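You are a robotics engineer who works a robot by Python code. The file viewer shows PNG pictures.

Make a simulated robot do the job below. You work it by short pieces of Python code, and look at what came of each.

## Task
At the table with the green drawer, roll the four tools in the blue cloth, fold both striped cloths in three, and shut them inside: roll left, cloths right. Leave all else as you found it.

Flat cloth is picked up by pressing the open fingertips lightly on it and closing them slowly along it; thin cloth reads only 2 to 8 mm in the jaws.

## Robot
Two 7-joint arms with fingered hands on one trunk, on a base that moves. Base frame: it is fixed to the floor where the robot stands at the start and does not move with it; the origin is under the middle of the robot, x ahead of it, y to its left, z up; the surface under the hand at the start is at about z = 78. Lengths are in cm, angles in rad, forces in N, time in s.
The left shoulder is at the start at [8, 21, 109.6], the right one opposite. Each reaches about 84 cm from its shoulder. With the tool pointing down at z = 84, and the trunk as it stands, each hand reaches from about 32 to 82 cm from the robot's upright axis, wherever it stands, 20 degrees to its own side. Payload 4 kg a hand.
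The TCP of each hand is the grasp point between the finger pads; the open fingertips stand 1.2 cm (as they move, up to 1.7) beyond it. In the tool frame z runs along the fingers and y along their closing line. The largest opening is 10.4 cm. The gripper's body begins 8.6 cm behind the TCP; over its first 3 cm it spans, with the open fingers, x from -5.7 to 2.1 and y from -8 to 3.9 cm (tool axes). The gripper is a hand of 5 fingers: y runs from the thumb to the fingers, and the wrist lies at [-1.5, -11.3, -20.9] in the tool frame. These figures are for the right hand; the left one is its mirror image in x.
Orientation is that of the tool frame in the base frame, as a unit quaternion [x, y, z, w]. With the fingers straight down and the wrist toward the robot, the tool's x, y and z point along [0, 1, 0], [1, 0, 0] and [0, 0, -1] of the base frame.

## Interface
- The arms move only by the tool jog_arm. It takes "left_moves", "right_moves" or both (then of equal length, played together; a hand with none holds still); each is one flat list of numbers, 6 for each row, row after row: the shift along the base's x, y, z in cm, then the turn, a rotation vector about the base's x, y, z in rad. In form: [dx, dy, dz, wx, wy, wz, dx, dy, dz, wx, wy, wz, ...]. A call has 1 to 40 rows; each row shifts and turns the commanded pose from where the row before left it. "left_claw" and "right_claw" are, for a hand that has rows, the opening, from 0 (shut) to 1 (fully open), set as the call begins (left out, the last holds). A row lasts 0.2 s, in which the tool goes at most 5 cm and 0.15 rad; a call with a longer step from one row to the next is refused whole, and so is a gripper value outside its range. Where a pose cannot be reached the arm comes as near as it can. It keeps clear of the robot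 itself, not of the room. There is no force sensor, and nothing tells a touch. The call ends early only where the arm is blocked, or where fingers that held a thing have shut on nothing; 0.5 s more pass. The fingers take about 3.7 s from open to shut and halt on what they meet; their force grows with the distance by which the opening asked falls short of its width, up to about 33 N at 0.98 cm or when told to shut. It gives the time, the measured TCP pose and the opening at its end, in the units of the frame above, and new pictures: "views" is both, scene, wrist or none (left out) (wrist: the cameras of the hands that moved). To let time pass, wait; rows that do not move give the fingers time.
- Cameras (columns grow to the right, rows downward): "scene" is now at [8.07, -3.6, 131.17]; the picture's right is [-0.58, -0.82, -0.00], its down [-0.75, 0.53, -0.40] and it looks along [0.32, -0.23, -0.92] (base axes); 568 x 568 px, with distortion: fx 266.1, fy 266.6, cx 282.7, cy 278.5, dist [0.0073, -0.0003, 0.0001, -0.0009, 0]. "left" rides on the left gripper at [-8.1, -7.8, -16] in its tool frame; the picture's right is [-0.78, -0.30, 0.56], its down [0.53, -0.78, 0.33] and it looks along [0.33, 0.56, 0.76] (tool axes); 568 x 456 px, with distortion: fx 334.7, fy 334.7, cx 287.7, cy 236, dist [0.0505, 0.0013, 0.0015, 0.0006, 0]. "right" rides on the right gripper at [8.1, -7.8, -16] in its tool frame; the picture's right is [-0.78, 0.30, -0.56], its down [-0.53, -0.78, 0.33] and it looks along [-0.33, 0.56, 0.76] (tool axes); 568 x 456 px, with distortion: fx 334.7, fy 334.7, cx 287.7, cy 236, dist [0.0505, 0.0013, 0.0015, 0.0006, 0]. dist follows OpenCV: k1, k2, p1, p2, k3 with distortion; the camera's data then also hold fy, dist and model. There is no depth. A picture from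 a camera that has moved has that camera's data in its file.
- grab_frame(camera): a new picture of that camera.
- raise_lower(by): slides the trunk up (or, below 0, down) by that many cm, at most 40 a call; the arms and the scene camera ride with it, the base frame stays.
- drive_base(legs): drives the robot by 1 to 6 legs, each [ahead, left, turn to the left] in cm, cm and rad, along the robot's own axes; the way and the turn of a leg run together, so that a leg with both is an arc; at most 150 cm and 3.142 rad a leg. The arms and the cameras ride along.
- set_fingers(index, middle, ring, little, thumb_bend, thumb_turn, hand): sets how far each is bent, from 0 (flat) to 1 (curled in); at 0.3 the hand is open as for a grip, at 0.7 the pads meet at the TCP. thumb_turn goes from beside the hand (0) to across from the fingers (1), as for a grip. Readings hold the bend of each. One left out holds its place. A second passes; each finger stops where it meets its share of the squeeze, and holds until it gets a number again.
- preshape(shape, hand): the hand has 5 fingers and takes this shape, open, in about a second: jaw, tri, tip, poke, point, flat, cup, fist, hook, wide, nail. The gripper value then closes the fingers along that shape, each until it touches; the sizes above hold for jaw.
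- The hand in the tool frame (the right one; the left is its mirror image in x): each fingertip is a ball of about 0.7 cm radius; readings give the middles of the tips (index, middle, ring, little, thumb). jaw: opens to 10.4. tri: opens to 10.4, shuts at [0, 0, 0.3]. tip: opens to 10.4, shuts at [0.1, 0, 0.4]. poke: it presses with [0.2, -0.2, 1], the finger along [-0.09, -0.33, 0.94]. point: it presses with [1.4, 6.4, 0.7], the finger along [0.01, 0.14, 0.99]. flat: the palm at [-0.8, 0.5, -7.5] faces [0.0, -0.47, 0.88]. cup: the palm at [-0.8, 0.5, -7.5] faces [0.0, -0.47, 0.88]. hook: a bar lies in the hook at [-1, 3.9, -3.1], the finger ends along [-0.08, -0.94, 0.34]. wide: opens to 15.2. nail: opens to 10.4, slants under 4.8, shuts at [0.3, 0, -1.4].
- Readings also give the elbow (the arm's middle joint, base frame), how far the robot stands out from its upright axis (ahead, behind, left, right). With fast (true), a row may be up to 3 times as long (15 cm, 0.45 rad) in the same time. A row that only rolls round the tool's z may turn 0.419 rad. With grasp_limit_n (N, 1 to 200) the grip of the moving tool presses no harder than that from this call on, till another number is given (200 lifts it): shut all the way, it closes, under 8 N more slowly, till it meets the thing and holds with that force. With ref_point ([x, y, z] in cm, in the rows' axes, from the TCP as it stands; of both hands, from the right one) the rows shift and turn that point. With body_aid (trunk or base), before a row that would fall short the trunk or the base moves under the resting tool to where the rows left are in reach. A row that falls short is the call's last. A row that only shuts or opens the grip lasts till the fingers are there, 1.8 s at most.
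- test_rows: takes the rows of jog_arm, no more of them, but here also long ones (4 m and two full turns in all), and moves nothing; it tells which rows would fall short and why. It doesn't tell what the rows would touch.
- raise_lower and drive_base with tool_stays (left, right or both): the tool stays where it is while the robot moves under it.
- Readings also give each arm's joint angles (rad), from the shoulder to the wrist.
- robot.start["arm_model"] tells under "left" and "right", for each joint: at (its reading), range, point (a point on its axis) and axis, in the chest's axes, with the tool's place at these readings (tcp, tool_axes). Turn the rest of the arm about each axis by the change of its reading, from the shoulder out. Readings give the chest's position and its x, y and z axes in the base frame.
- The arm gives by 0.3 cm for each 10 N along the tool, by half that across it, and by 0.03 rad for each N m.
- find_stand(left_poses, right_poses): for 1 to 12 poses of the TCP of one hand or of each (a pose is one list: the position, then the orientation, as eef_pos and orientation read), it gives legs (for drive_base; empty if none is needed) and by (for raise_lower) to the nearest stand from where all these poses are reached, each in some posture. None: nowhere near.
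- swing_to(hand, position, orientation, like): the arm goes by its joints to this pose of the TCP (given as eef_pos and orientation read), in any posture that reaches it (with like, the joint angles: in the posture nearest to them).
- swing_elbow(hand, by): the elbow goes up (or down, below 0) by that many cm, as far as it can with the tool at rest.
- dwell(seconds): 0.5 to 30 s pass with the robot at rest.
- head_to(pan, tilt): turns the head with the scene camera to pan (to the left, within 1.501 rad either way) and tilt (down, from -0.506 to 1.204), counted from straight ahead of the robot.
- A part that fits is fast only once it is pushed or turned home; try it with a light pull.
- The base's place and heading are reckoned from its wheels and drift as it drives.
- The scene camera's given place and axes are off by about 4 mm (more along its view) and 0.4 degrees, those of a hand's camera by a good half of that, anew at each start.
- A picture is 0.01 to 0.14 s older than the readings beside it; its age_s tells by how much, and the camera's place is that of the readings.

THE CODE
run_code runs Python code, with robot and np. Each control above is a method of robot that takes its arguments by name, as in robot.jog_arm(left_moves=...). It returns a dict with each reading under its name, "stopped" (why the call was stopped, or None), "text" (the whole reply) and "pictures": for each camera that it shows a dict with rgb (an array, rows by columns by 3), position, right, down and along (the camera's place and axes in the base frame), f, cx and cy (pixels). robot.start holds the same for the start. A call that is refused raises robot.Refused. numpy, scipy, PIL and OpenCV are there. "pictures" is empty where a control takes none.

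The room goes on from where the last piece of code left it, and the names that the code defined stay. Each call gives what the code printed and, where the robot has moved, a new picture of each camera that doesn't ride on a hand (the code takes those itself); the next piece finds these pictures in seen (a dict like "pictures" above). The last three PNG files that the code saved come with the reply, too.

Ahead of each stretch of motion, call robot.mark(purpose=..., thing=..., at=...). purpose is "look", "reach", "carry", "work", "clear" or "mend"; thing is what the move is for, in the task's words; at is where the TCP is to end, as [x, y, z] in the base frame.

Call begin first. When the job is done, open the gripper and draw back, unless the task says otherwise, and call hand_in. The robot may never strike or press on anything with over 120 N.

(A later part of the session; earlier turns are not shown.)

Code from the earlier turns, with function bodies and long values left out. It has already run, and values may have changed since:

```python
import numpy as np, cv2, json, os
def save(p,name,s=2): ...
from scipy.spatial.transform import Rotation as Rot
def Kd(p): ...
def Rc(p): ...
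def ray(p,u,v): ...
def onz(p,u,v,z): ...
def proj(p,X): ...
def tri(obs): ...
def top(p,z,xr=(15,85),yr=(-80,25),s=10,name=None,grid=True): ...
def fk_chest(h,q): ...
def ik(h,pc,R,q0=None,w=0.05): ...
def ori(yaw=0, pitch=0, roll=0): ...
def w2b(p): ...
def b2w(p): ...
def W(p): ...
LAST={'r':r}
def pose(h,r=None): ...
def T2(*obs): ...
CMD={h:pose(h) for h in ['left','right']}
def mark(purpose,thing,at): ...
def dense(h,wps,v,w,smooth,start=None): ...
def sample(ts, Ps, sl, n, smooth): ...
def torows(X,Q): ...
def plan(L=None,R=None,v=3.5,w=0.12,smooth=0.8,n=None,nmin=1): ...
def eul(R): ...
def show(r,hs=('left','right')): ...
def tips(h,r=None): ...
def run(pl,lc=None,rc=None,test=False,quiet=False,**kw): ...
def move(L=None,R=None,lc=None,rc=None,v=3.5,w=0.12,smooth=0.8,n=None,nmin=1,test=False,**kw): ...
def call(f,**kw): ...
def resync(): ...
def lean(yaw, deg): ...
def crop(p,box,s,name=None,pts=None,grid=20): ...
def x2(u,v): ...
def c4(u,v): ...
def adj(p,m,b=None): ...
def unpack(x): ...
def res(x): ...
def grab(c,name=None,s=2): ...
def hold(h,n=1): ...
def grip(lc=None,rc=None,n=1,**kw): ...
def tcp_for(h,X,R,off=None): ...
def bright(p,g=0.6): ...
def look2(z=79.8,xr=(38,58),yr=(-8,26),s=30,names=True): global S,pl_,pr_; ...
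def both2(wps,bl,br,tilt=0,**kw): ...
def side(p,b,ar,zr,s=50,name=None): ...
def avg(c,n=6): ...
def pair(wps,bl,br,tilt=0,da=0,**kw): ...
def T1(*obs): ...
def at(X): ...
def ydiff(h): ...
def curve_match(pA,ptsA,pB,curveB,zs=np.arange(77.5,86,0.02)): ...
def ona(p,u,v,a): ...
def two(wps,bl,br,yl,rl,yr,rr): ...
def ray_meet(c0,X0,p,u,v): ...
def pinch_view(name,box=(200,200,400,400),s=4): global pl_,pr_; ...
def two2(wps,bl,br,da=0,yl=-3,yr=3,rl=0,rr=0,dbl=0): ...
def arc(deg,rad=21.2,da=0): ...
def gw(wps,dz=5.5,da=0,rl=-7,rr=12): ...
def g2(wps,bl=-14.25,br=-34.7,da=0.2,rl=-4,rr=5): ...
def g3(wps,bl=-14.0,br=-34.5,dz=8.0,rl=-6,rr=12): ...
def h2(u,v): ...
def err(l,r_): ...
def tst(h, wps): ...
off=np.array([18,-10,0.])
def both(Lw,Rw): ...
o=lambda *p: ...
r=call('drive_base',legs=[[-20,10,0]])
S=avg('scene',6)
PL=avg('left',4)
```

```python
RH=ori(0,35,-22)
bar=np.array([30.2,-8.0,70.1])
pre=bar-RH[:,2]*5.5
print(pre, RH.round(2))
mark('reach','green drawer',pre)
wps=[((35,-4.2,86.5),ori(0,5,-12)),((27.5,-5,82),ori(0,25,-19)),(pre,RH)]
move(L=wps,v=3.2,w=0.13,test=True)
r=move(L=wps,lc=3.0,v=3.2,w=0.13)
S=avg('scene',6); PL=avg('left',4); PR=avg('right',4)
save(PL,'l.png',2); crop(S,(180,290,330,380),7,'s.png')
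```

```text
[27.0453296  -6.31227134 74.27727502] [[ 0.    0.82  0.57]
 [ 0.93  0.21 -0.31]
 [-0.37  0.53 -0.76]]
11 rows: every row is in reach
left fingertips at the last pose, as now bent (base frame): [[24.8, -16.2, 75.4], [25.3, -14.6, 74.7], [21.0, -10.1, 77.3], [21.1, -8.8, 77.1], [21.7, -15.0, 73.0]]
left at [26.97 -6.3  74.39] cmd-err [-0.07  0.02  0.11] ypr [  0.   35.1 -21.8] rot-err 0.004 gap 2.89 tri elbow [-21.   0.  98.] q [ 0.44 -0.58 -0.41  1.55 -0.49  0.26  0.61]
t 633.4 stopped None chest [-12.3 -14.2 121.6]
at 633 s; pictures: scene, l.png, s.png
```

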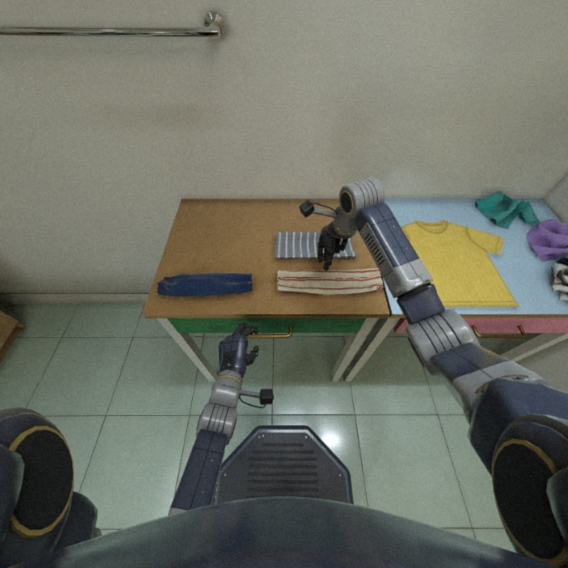

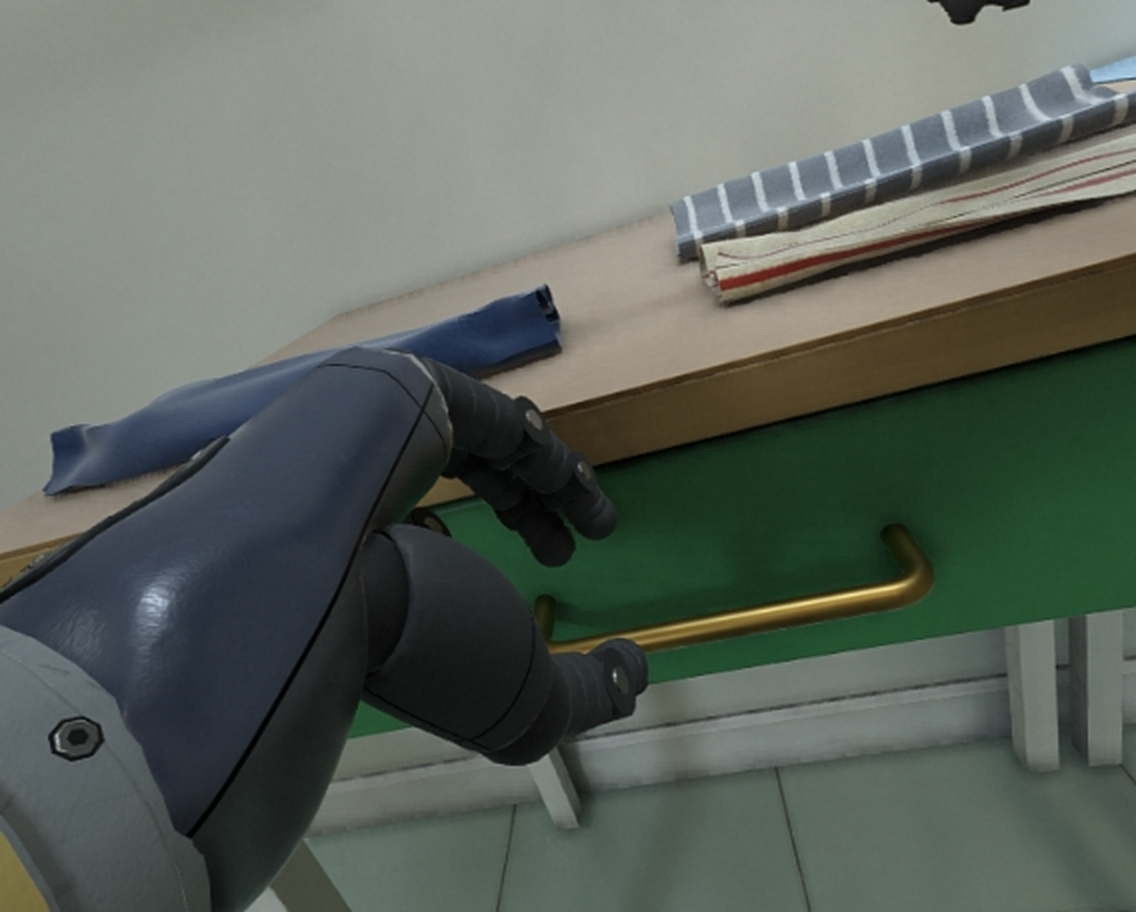

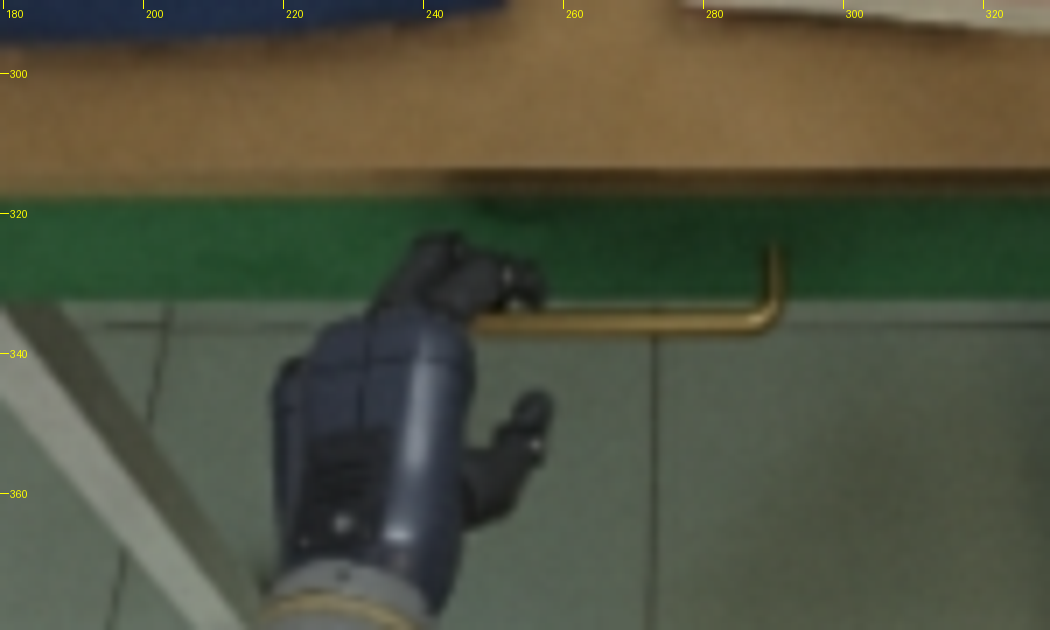

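```python
sc=lambda u,v:(180+u/7-0.5,290+v/7-0.5)
print('root',T1((PL,*h2(892,533)),(S,*sc(776,248))))
print('corner',T1((PL,*h2(916,587)),(S,*sc(770,319))))
def line_hit(pA,uvA,pB,uv1,uv2):
    o=np.array(pB['position']); n=np.cross(ray(pB,*uv1),ray(pB,*uv2)); d=ray(pA,*uvA); oa=np.array(pA['position'])
    return oa+d*((o-oa)@n)/(d@n)
for uv in ((660,637),(750,619),(850,600)): print('bar',line_hit(PL,h2(*uv),S,sc(480,323),sc(740,323)).round(2))
for uv in ((700,675),(1000,628)): print('front bottom',line_hit(PL,h2(*uv),S,sc(100,300),sc(1000,299)).round(2))
for uv in ((700,441),(1000,365)): print('top underside',line_hit(PL,h2(*uv),S,sc(100,197),sc(1000,196)).round(2))
for uv in ((700,378),(1000,293)): print('top edge',line_hit(PL,h2(*uv),S,sc(500,170),sc(1000,169)).round(2))
print(tips('left').round(2))
```

```text
root (array([ 33.83, -16.67,  69.39]), [[1.0, 0.1], [-0.2, -0.1]])
corner (array([ 30.56, -16.35,  69.35]), [[1.2, 0.2], [-0.2, -0.1]])
bar [30.36 -7.47 69.37]
bar [ 30.3  -10.73  69.48]
bar [ 30.26 -14.1   69.57]
front bottom [33.74 -8.08 64.17]
front bottom [ 33.75 -20.01  64.1 ]
top underside [ 33.36 -10.52  75.24]
top underside [ 33.26 -20.27  75.41]
top edge [ 33.36 -11.03  77.55]
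top edge [ 33.24 -20.33  77.78]
[[29.01 -6.85 75.59]
 [29.   -5.18 75.01]
 [23.2  -2.44 77.35]
 [22.79 -1.22 77.26]
 [25.24 -6.9  72.96]]
at 633 s; pictures: none, as the robot has not moved
```

```python
bar=np.array([30.3,-8.0,69.55])
G=bar+RH[:,2]*0.6
mark('reach','green drawer',G)
r=move(L=[(G-RH[:,2]*3.2,RH),(G,RH)],lc=2.7,v=1.5)
r=grip(lc=0,n=6,grasp_limit_n=20)
print(ydiff('left'),tips('left').round(2))
S=avg('scene',4); PL=avg('left',4)
save(PL,'l.png',2); crop(S,(180,290,330,380),7,'s.png')
```

```text
left at [30.5  -8.15 69.19] cmd-err [-0.14  0.04  0.1 ] ypr [  0.1  35.2 -21.7] rot-err 0.006 gap 2.63 tri elbow [-16.  -1.  95.] q [ 0.66 -0.42 -0.63  1.25 -0.3   0.36  0.4 ]
t 635.0 stopped None chest [-12.4 -14.2 121.7]
left at [30.68 -8.16 68.9 ] cmd-err [ 0.04  0.03 -0.19] ypr [  0.2  34.8 -21.8] rot-err 0.005 gap 0.0 tri elbow [-16.  -1.  95.] q [ 0.66 -0.41 -0.63  1.24 -0.3   0.35  0.4 ]
t 637.8 stopped None chest [-12.2 -14.2 121.7]
1.06 [[31.28 -8.95 69.17]
 [31.   -7.56 68.62]
 [26.54 -3.95 72.67]
 [26.16 -2.83 72.55]
 [30.22 -8.39 68.38]]
at 638 s; pictures: scene, l.png, s.png
```

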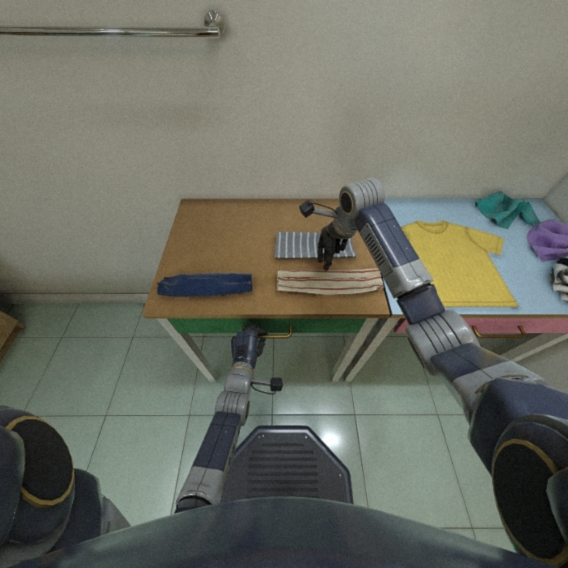

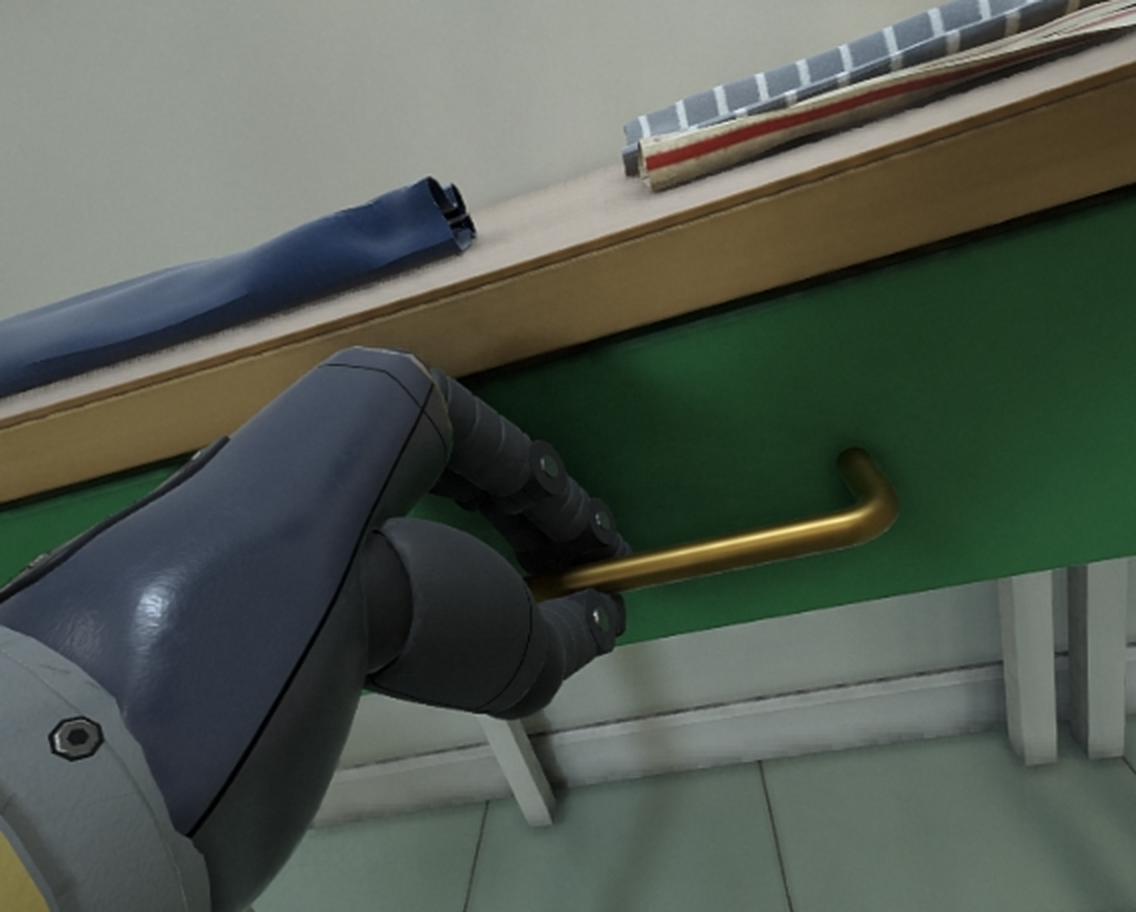

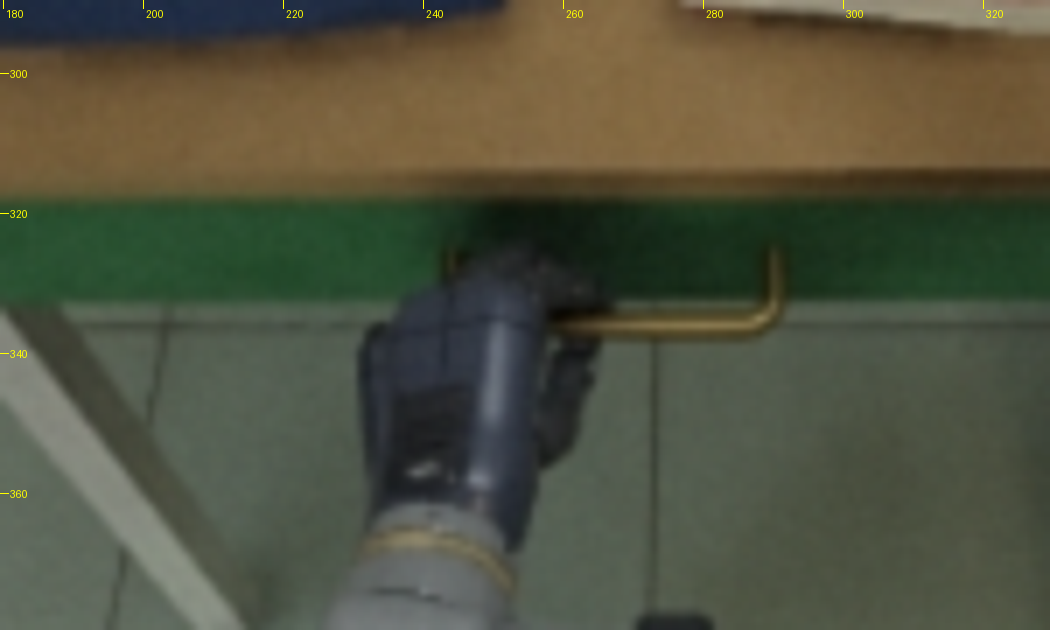

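```python
mark('work','green drawer',G-[18,0,0])
r=move(L=[(G-[2.5,0,0],RH,0.8),(G-[18,0,0],RH,2.0)])
print(ydiff('left'))
S=avg('scene',4); PL=avg('left',4); PR=avg('right',4)
save(PL,'l.png',2); save(S,'s.png',2)
```

```text
left at [12.72 -8.14 68.91] cmd-err [ 0.08  0.05 -0.18] ypr [  0.2  34.9 -21.7] rot-err 0.006 gap 0.0 tri elbow [-26.  -0. 102.] q [ 0.34 -0.81 -0.28  1.33 -0.27  0.7   0.34]
t 640.9 stopped None chest [-12.3 -14.2 121.7]
1.0
at 641 s; pictures: scene, l.png, s.png
```

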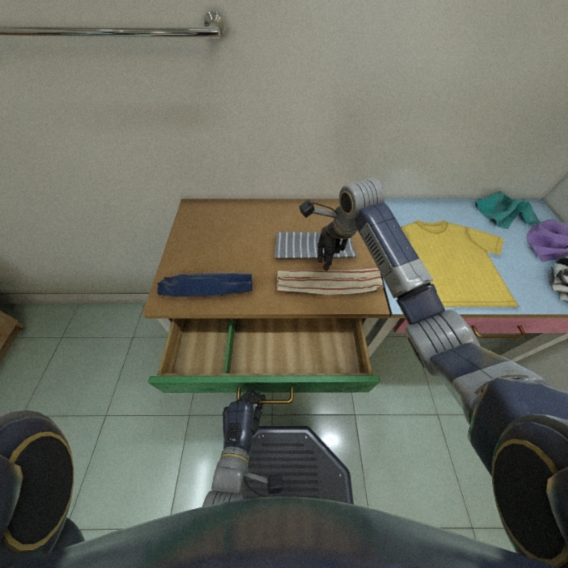

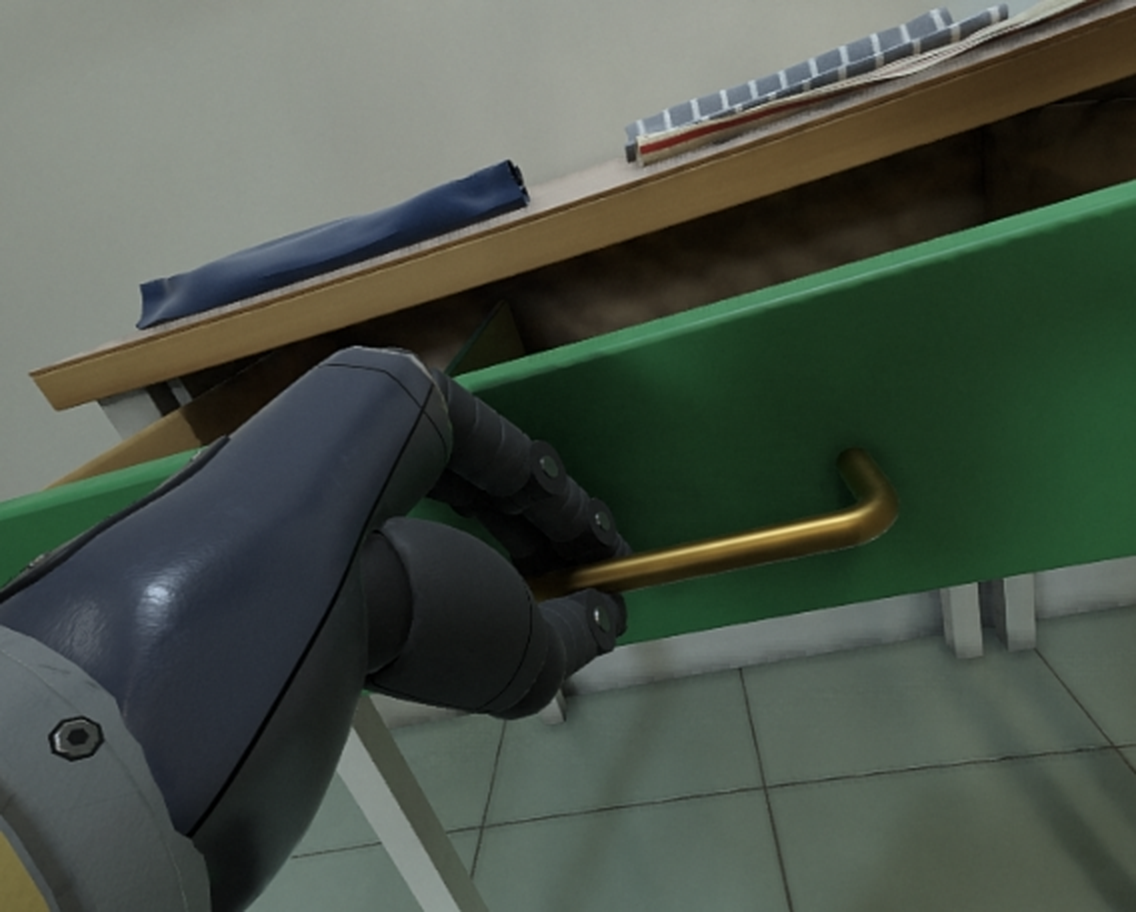

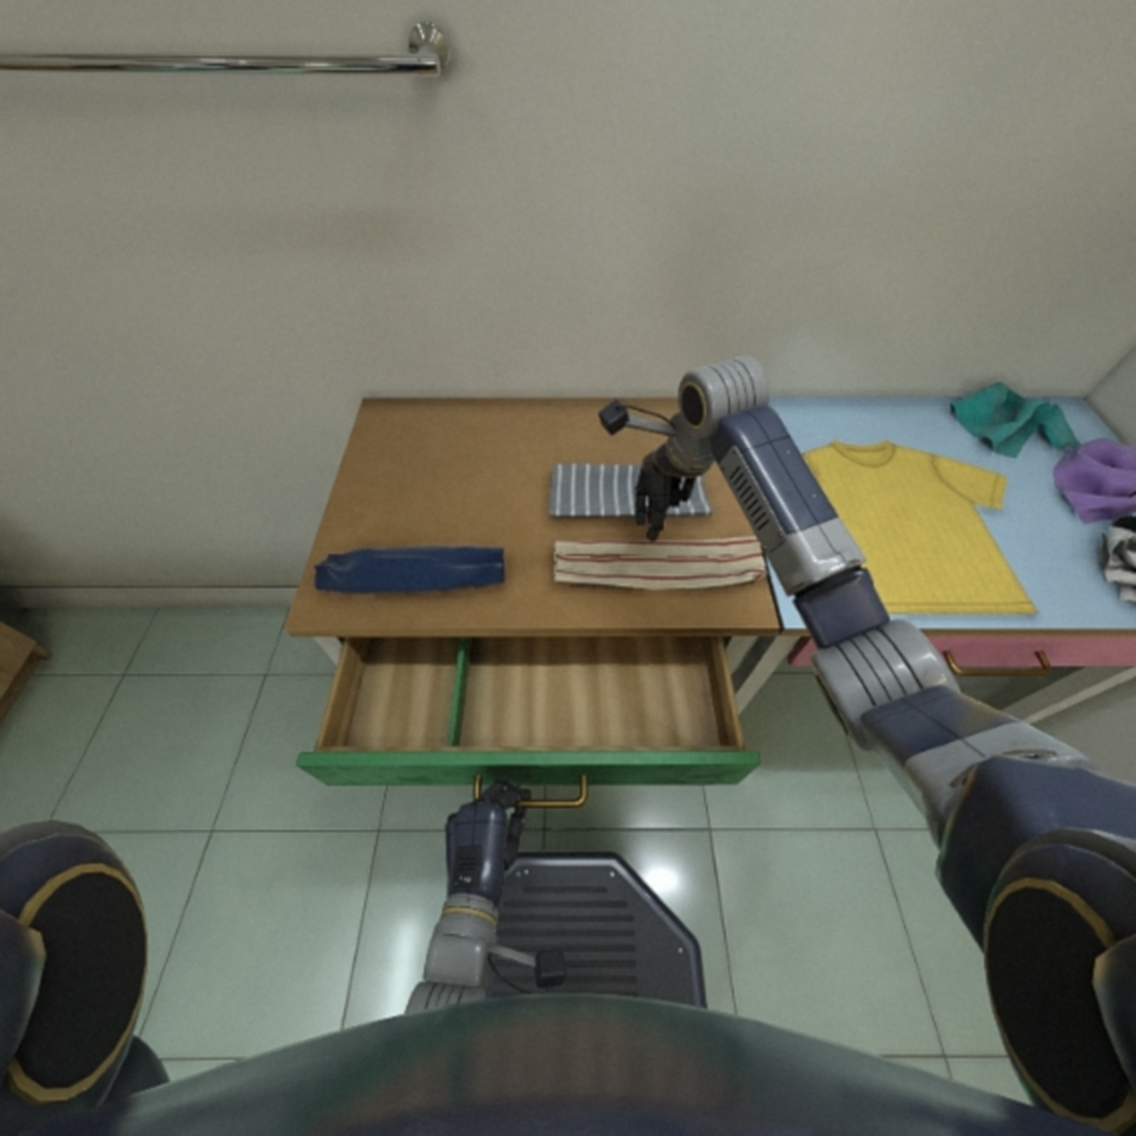

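```python
S=avg('scene',8); PL=avg('left',8); PR=avg('right',6)
crop(S,(140,305,390,400),5,'s.png',grid=10)
q=bright(PL,2.0) if False else dict(PL); q['rgb']=(255*(PL['rgb']/255.)**0.5).astype('u1')
crop(q,(0,20,568,260),2,'l.png')
save(PR,'r.png',2)
```

```text
at 641 s; pictures: s.png, l.png, r.png
```

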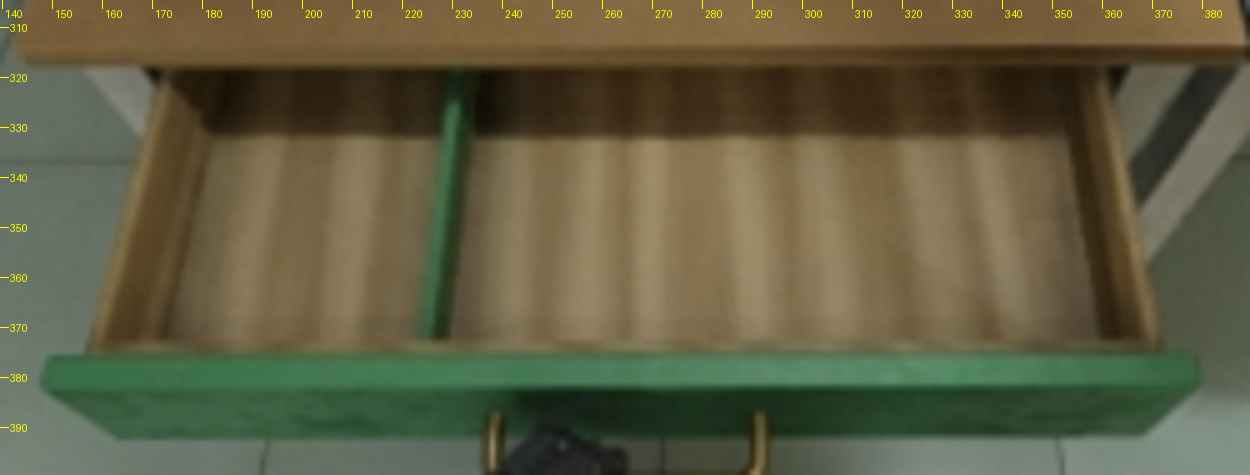

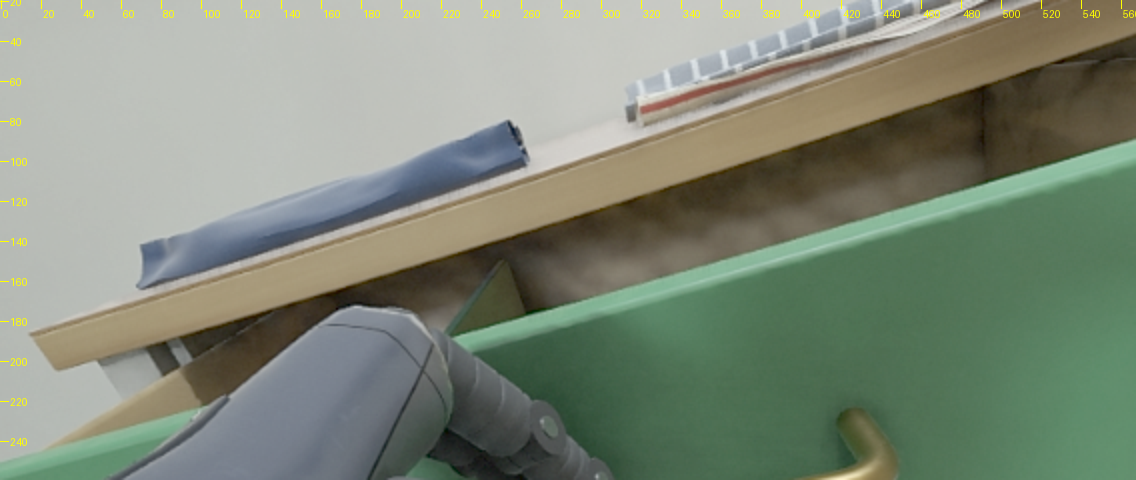

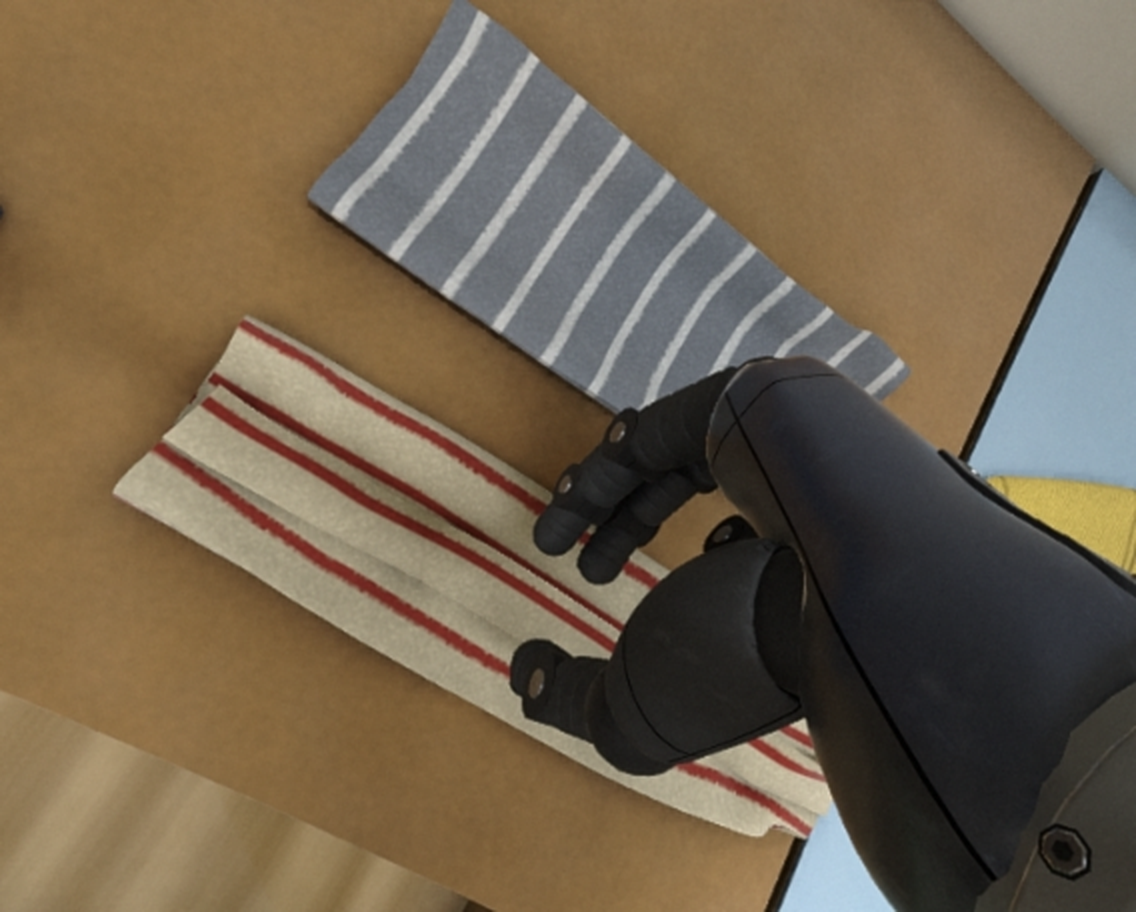

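```python
sc=lambda u,v:(140+u/5-0.5,305+v/5-0.5)
lc_=lambda u,v:(u/2-0.5,20+v/2-0.5)
print('divider top far end',line_hit(PL,lc_(501,261),S,sc(452,100),sc(427,335)).round(2))
print('divider top near',line_hit(PL,lc_(452,327),S,sc(452,100),sc(427,335)).round(2))
print('left wall top inner',line_hit(PL,lc_(100,420),S,sc(172,75),sc(100,340)).round(2),line_hit(PL,lc_(260,318),S,sc(172,75),sc(100,340)).round(2))
print('right wall top inner',line_hit(PL,lc_(1060,63),S,sc(1097,72),sc(1148,340)).round(2),line_hit(PL,lc_(1130,59),S,sc(1097,72),sc(1148,340)).round(2))
def onb(p,uv,b):
    d=ray(p,*uv); o=np.array(p['position']); return o+d*(b-o[1])/d[1]
for b in (-33.5,-34,-34.5): print('back right corner',onb(PL,lc_(984,130),b).round(2))
for z in (65,65.5,66):
    print(z,'floor L',onz(S,*sc(205,140),z).round(1),onz(S,*sc(168,335),z).round(1),'div R',onz(S,*sc(470,140),z).round(1),onz(S,*sc(450,335),z).round(1),'R',onz(S,*sc(1068,140),z).round(1),onz(S,*sc(1100,335),z).round(1))
for z in (73,74,75.3):
    print(z,'tops',[onz(S,*sc(*uv),z).round(1).tolist() for uv in ((100,340),(1148,340),(600,341),(600,354),(600,386),(45,386),(1198,386))])
```

```text
divider top far end [55.48  1.82 70.92]
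divider top near [36.44  1.52 70.87]
left wall top inner [26.68 17.61 73.36] [42.82 17.22 73.85]
right wall top inner [ 45.09 -36.66  73.75] [ 39.03 -36.72  73.63]
back right corner [ 47.22 -33.5   71.01]
back right corner [ 48.43 -34.    70.8 ]
back right corner [ 49.64 -34.5   70.58]
65 floor L [33.4 18.1 65. ] [21.3 17.6 65. ] div R [33.4  1.3 65. ] [21.2  1.2 65. ] R [ 33.3 -36.8  65. ] [ 21.1 -36.8  65. ]
65.5 floor L [33.2 17.9 65.5] [21.1 17.4 65.5] div R [33.1  1.2 65.5] [21.   1.1 65.5] R [ 33.  -36.7  65.5] [ 21.  -36.7  65.5]
66 floor L [33.  17.7 66. ] [21.  17.2 66. ] div R [32.9  1.1 66. ] [20.9  1.  66. ] R [ 32.8 -36.6  66. ] [ 20.8 -36.5  66. ]
73 tops [[18.7, 17.9, 73.0], [18.5, -37.0, 73.0], [18.6, -8.3, 73.0], [17.9, -8.3, 73.0], [16.3, -8.4, 73.0], [16.4, 20.0, 73.0], [16.2, -39.2, 73.0]]
74 tops [[18.4, 17.4, 74.0], [18.3, -36.7, 74.0], [18.3, -8.4, 74.0], [17.6, -8.4, 74.0], [16.0, -8.5, 74.0], [16.2, 19.6, 74.0], [16.0, -38.8, 74.0]]
75.3 tops [[18.1, 16.8, 75.3], [17.9, -36.3, 75.3], [17.9, -8.5, 75.3], [17.3, -8.5, 75.3], [15.7, -8.6, 75.3], [15.8, 18.9, 75.3], [15.7, -38.4, 75.3]]
at 641 s; pictures: none, as the robot has not moved
```

```python
mark('work','green drawer',G-[34,0,0])
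move(L=[(G-[36,0,0],RH,2.0)],test=True)
for d,v in ((26,1.6),(28.5,0.8),(30.5,0.7),(32.5,0.7),(34.5,0.7)):
    r=move(L=[(G-[d,0,0],RH,v)],smooth=0.4,quiet=True)
    e=pose('left')[0]-(G-[d,0,0]); print(d,e.round(2),ydiff('left'),r['stopped'])
    if r['stopped'] or e[0]>0.25 or abs(ydiff('left')-1.0)>0.25: break
S=avg('scene',4); PL=avg('left',4)
save(PL,'l.png',2); save(S,'s.png',2)
```

```text
11 rows: left hand would fall short: row 6, 7, 8, 9, 10, 11 (row 6: the arm would meet the robot's body; short by 1.9 cm and 0.0 rad; no clear posture reaches the last pose from here; it does with the base -10.0 cm ahead and 0.0 to the left; it does with the tool turned by [0.087, 0.227, -0.105] rad about the base axes; with body_aid the robot looks for a place from which the rows are in reach)
left fingertips at the last pose, as now bent (base frame): [[-7.5, -6.8, 69.4], [-7.4, -5.3, 68.7], [-10.3, -0.4, 73.0], [-10.2, 0.8, 72.8], [-8.3, -5.9, 68.6]]
26 [ 0.04  0.19 -0.31] 0.85 None
28.5 [ 2.52  0.16 -0.31] 0.76 None
at 643 s; pictures: scene, l.png, s.png
```

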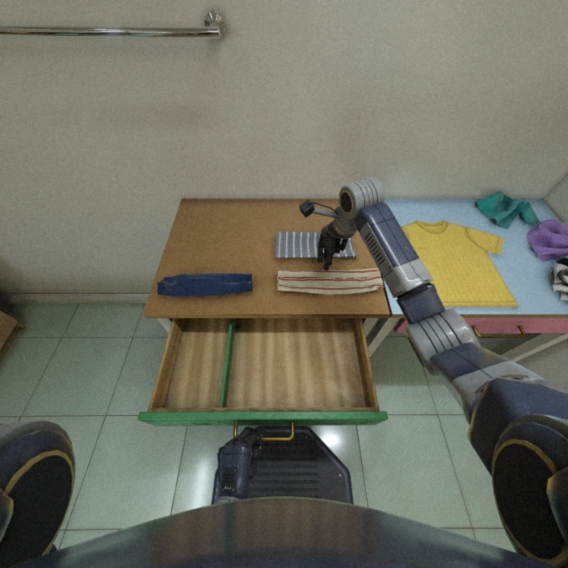

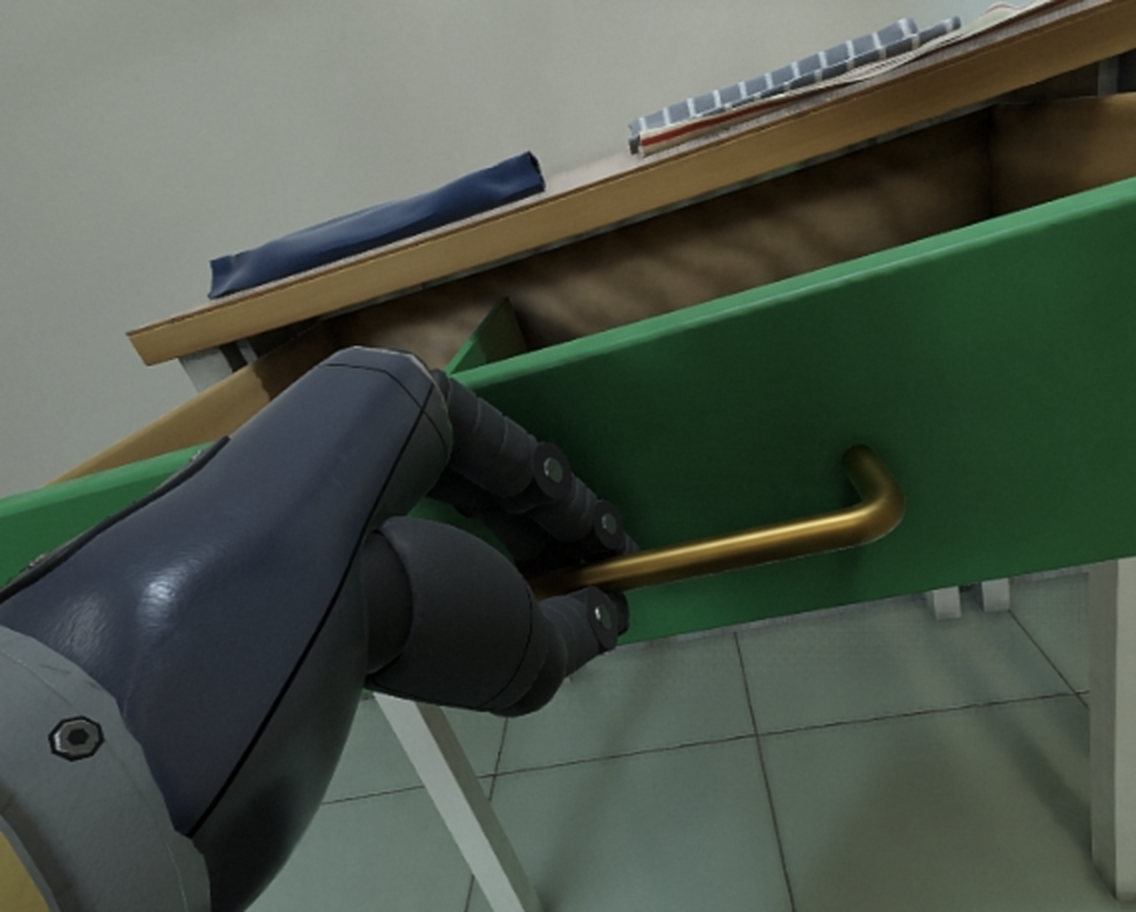

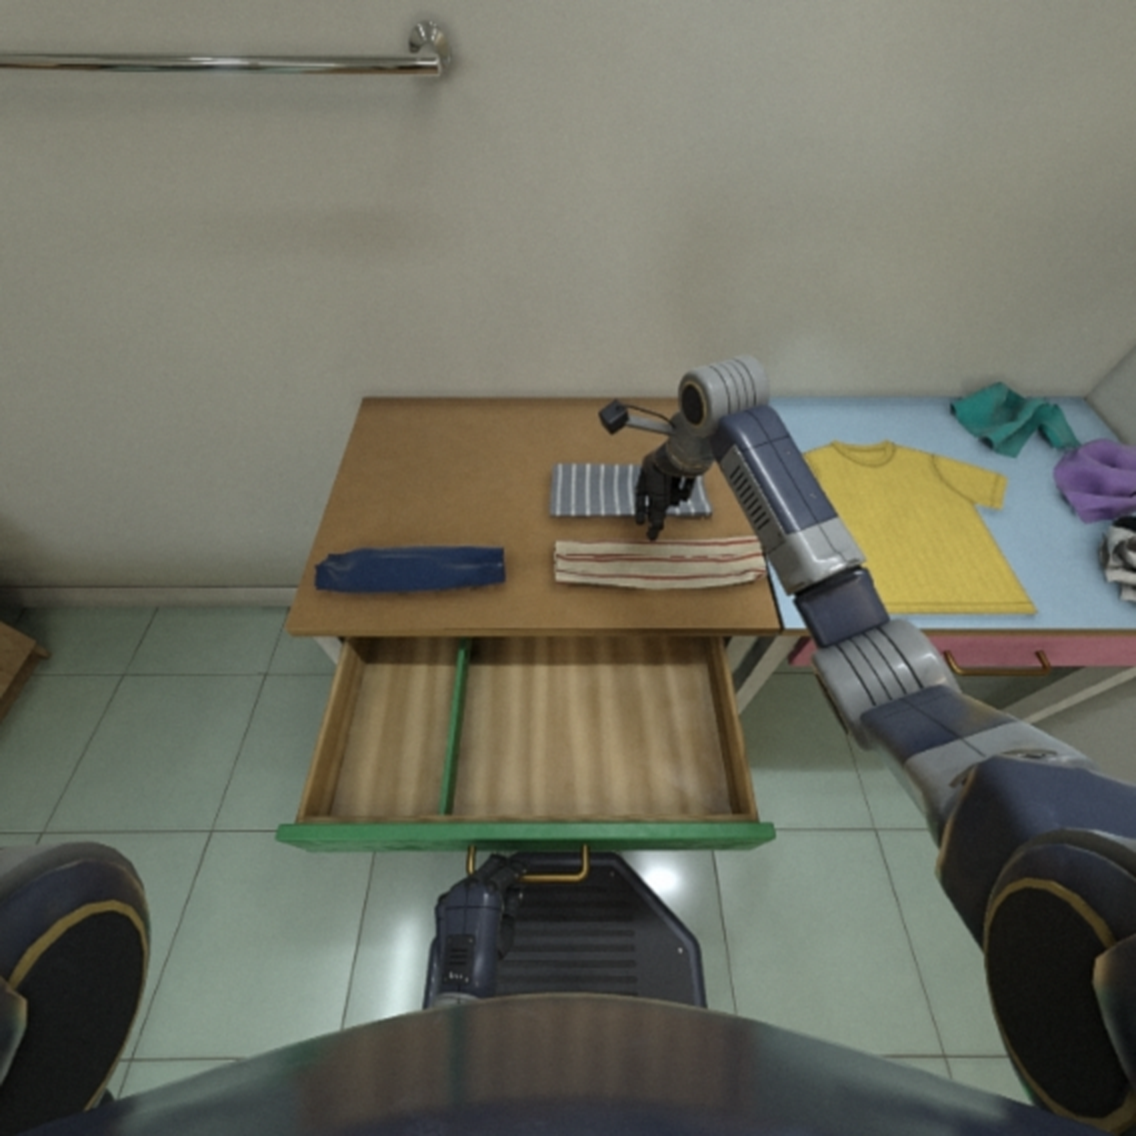

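```python
print(LAST['r']['text'][:700])
resync()
p,R_=pose('left'); print(p,eul(R_))
def at_bar(d,R_,b=-8.0): return np.array([30.3-d,b,69.55])+R_[:,2]*0.6
for (yaw,pit,rol) in ((0,35,-30),(0,35,-38),(0,22,-25),(0,20,-32),(0,10,-25),(0,0,-20)):
    R2=ori(yaw,pit,rol)
    wps=[(at_bar(27,R2),R2)]+[(at_bar(d,R2),R2) for d in (29,31,33,35,37)]
    print(yaw,pit,rol,tst('left',wps)[:200].split('left fingertips')[0].replace('\n',' | '))
```

```text
time: 643.4
left_eef_pos: [1.67, -9.13, 68.78]
left_orientation: [0.732, 0.588, 0.022, 0.343]
left_finger_gap: 0.0
left_shape: tri
left_bend: [0.7, 0.72, 1.0, 1.0, 0.7, 1.0]
left_fingertips: [[-1.1, 0.38, 0.4], [0.83, -0.1, 0.07], [2.48, -0.53, -6.5], [3.61, -0.63, -6.98], [-0.05, -0.62, 0.21]]
left_joint angles: [0.082, -0.894, -0.326, 1.257, 0.112, 0.904, 0.091]
left_elbow: [-25.4, 15.1, 104.4]
left hand out of reach, approached as far as the arm can: row 1 (row 1: the arm would meet the robot's body; short by 0.5 cm and 0.0 rad)
right_eef_pos: [32.91, -39.27, 86.98]
right_orientation: [0.795, 0.572, -0.07, -0.187]
right_finger_gap: 2.38
right_shape: tri
right_bend: [0.6, 0.61, 0.95, 0.96,
[ 4.66735657 -8.02256709 68.78      ] [  0.5  34.7 -21.8]
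0 35 -30 left hand would fall short: row 4, 5, 6 (row 4: the arm would meet the robot's body; short by 2.0 cm and 0.0 rad; no clear posture reaches the last pose from here; it does with the base -10.0 cm ahead
0 35 -38 every row is in reach | 
0 22 -25 every row is in reach | 
0 20 -32 every row is in reach | 
0 10 -25 every row is in reach | 
0 0 -20 every row is in reach |
at 643 s; pictures: scene
```

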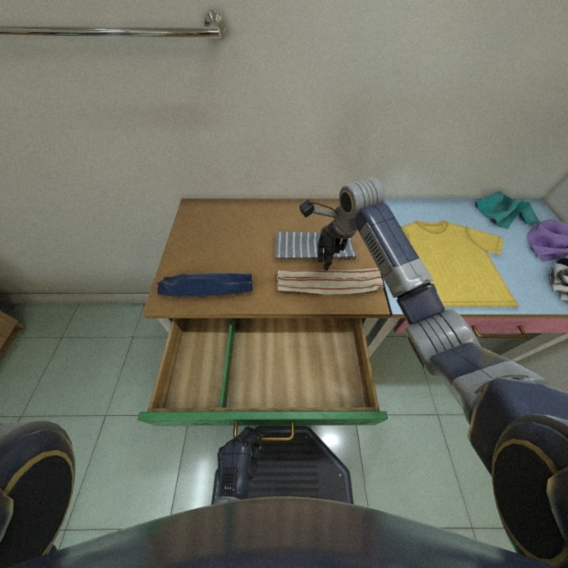

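```python
p0,R0=CMD['left']; barp=p0-R0[:,2]*0.6
R2=Rot.from_euler('y',15,degrees=True).as_matrix()@R0; print(eul(R2))
tg=lambda d: barp-[d-26,0,0]+R2[:,2]*0.6
print(tst('left',[(tg(28),R2),(tg(32),R2),(tg(36),R2)])[:150])
mark('work','green drawer',tg(34))
for d,v in ((28.5,0.8),(30.3,0.7),(32.1,0.7),(33.9,0.7)):
    r=move(L=[(tg(d),R2,v)],smooth=0.4,w=0.08,quiet=True)
    e=pose('left')[0]-tg(d); print(d,e.round(2),ydiff('left'),r['stopped'],'reach' in r['text'])
    if r['stopped'] or e[0]>0.25 or ydiff('left')>1.25: break
S=avg('scene',4); PL=avg('left',4)
save(PL,'l.png',2); save(S,'s.png',2)
```

```text
[  6.4  18.6 -20.9]
left hand would fall short: row 2, 3 (row 2: the arm would meet the robot's body; short by 3.0 cm and 0.0 rad; no clear posture reaches the last pose 
28.5 [ 0.01 -0.03 -0.05] 0.57 None False
30.3 [ 1.23 -0.   -0.11] 0.59 None True
at 646 s; pictures: scene, l.png, s.png
```

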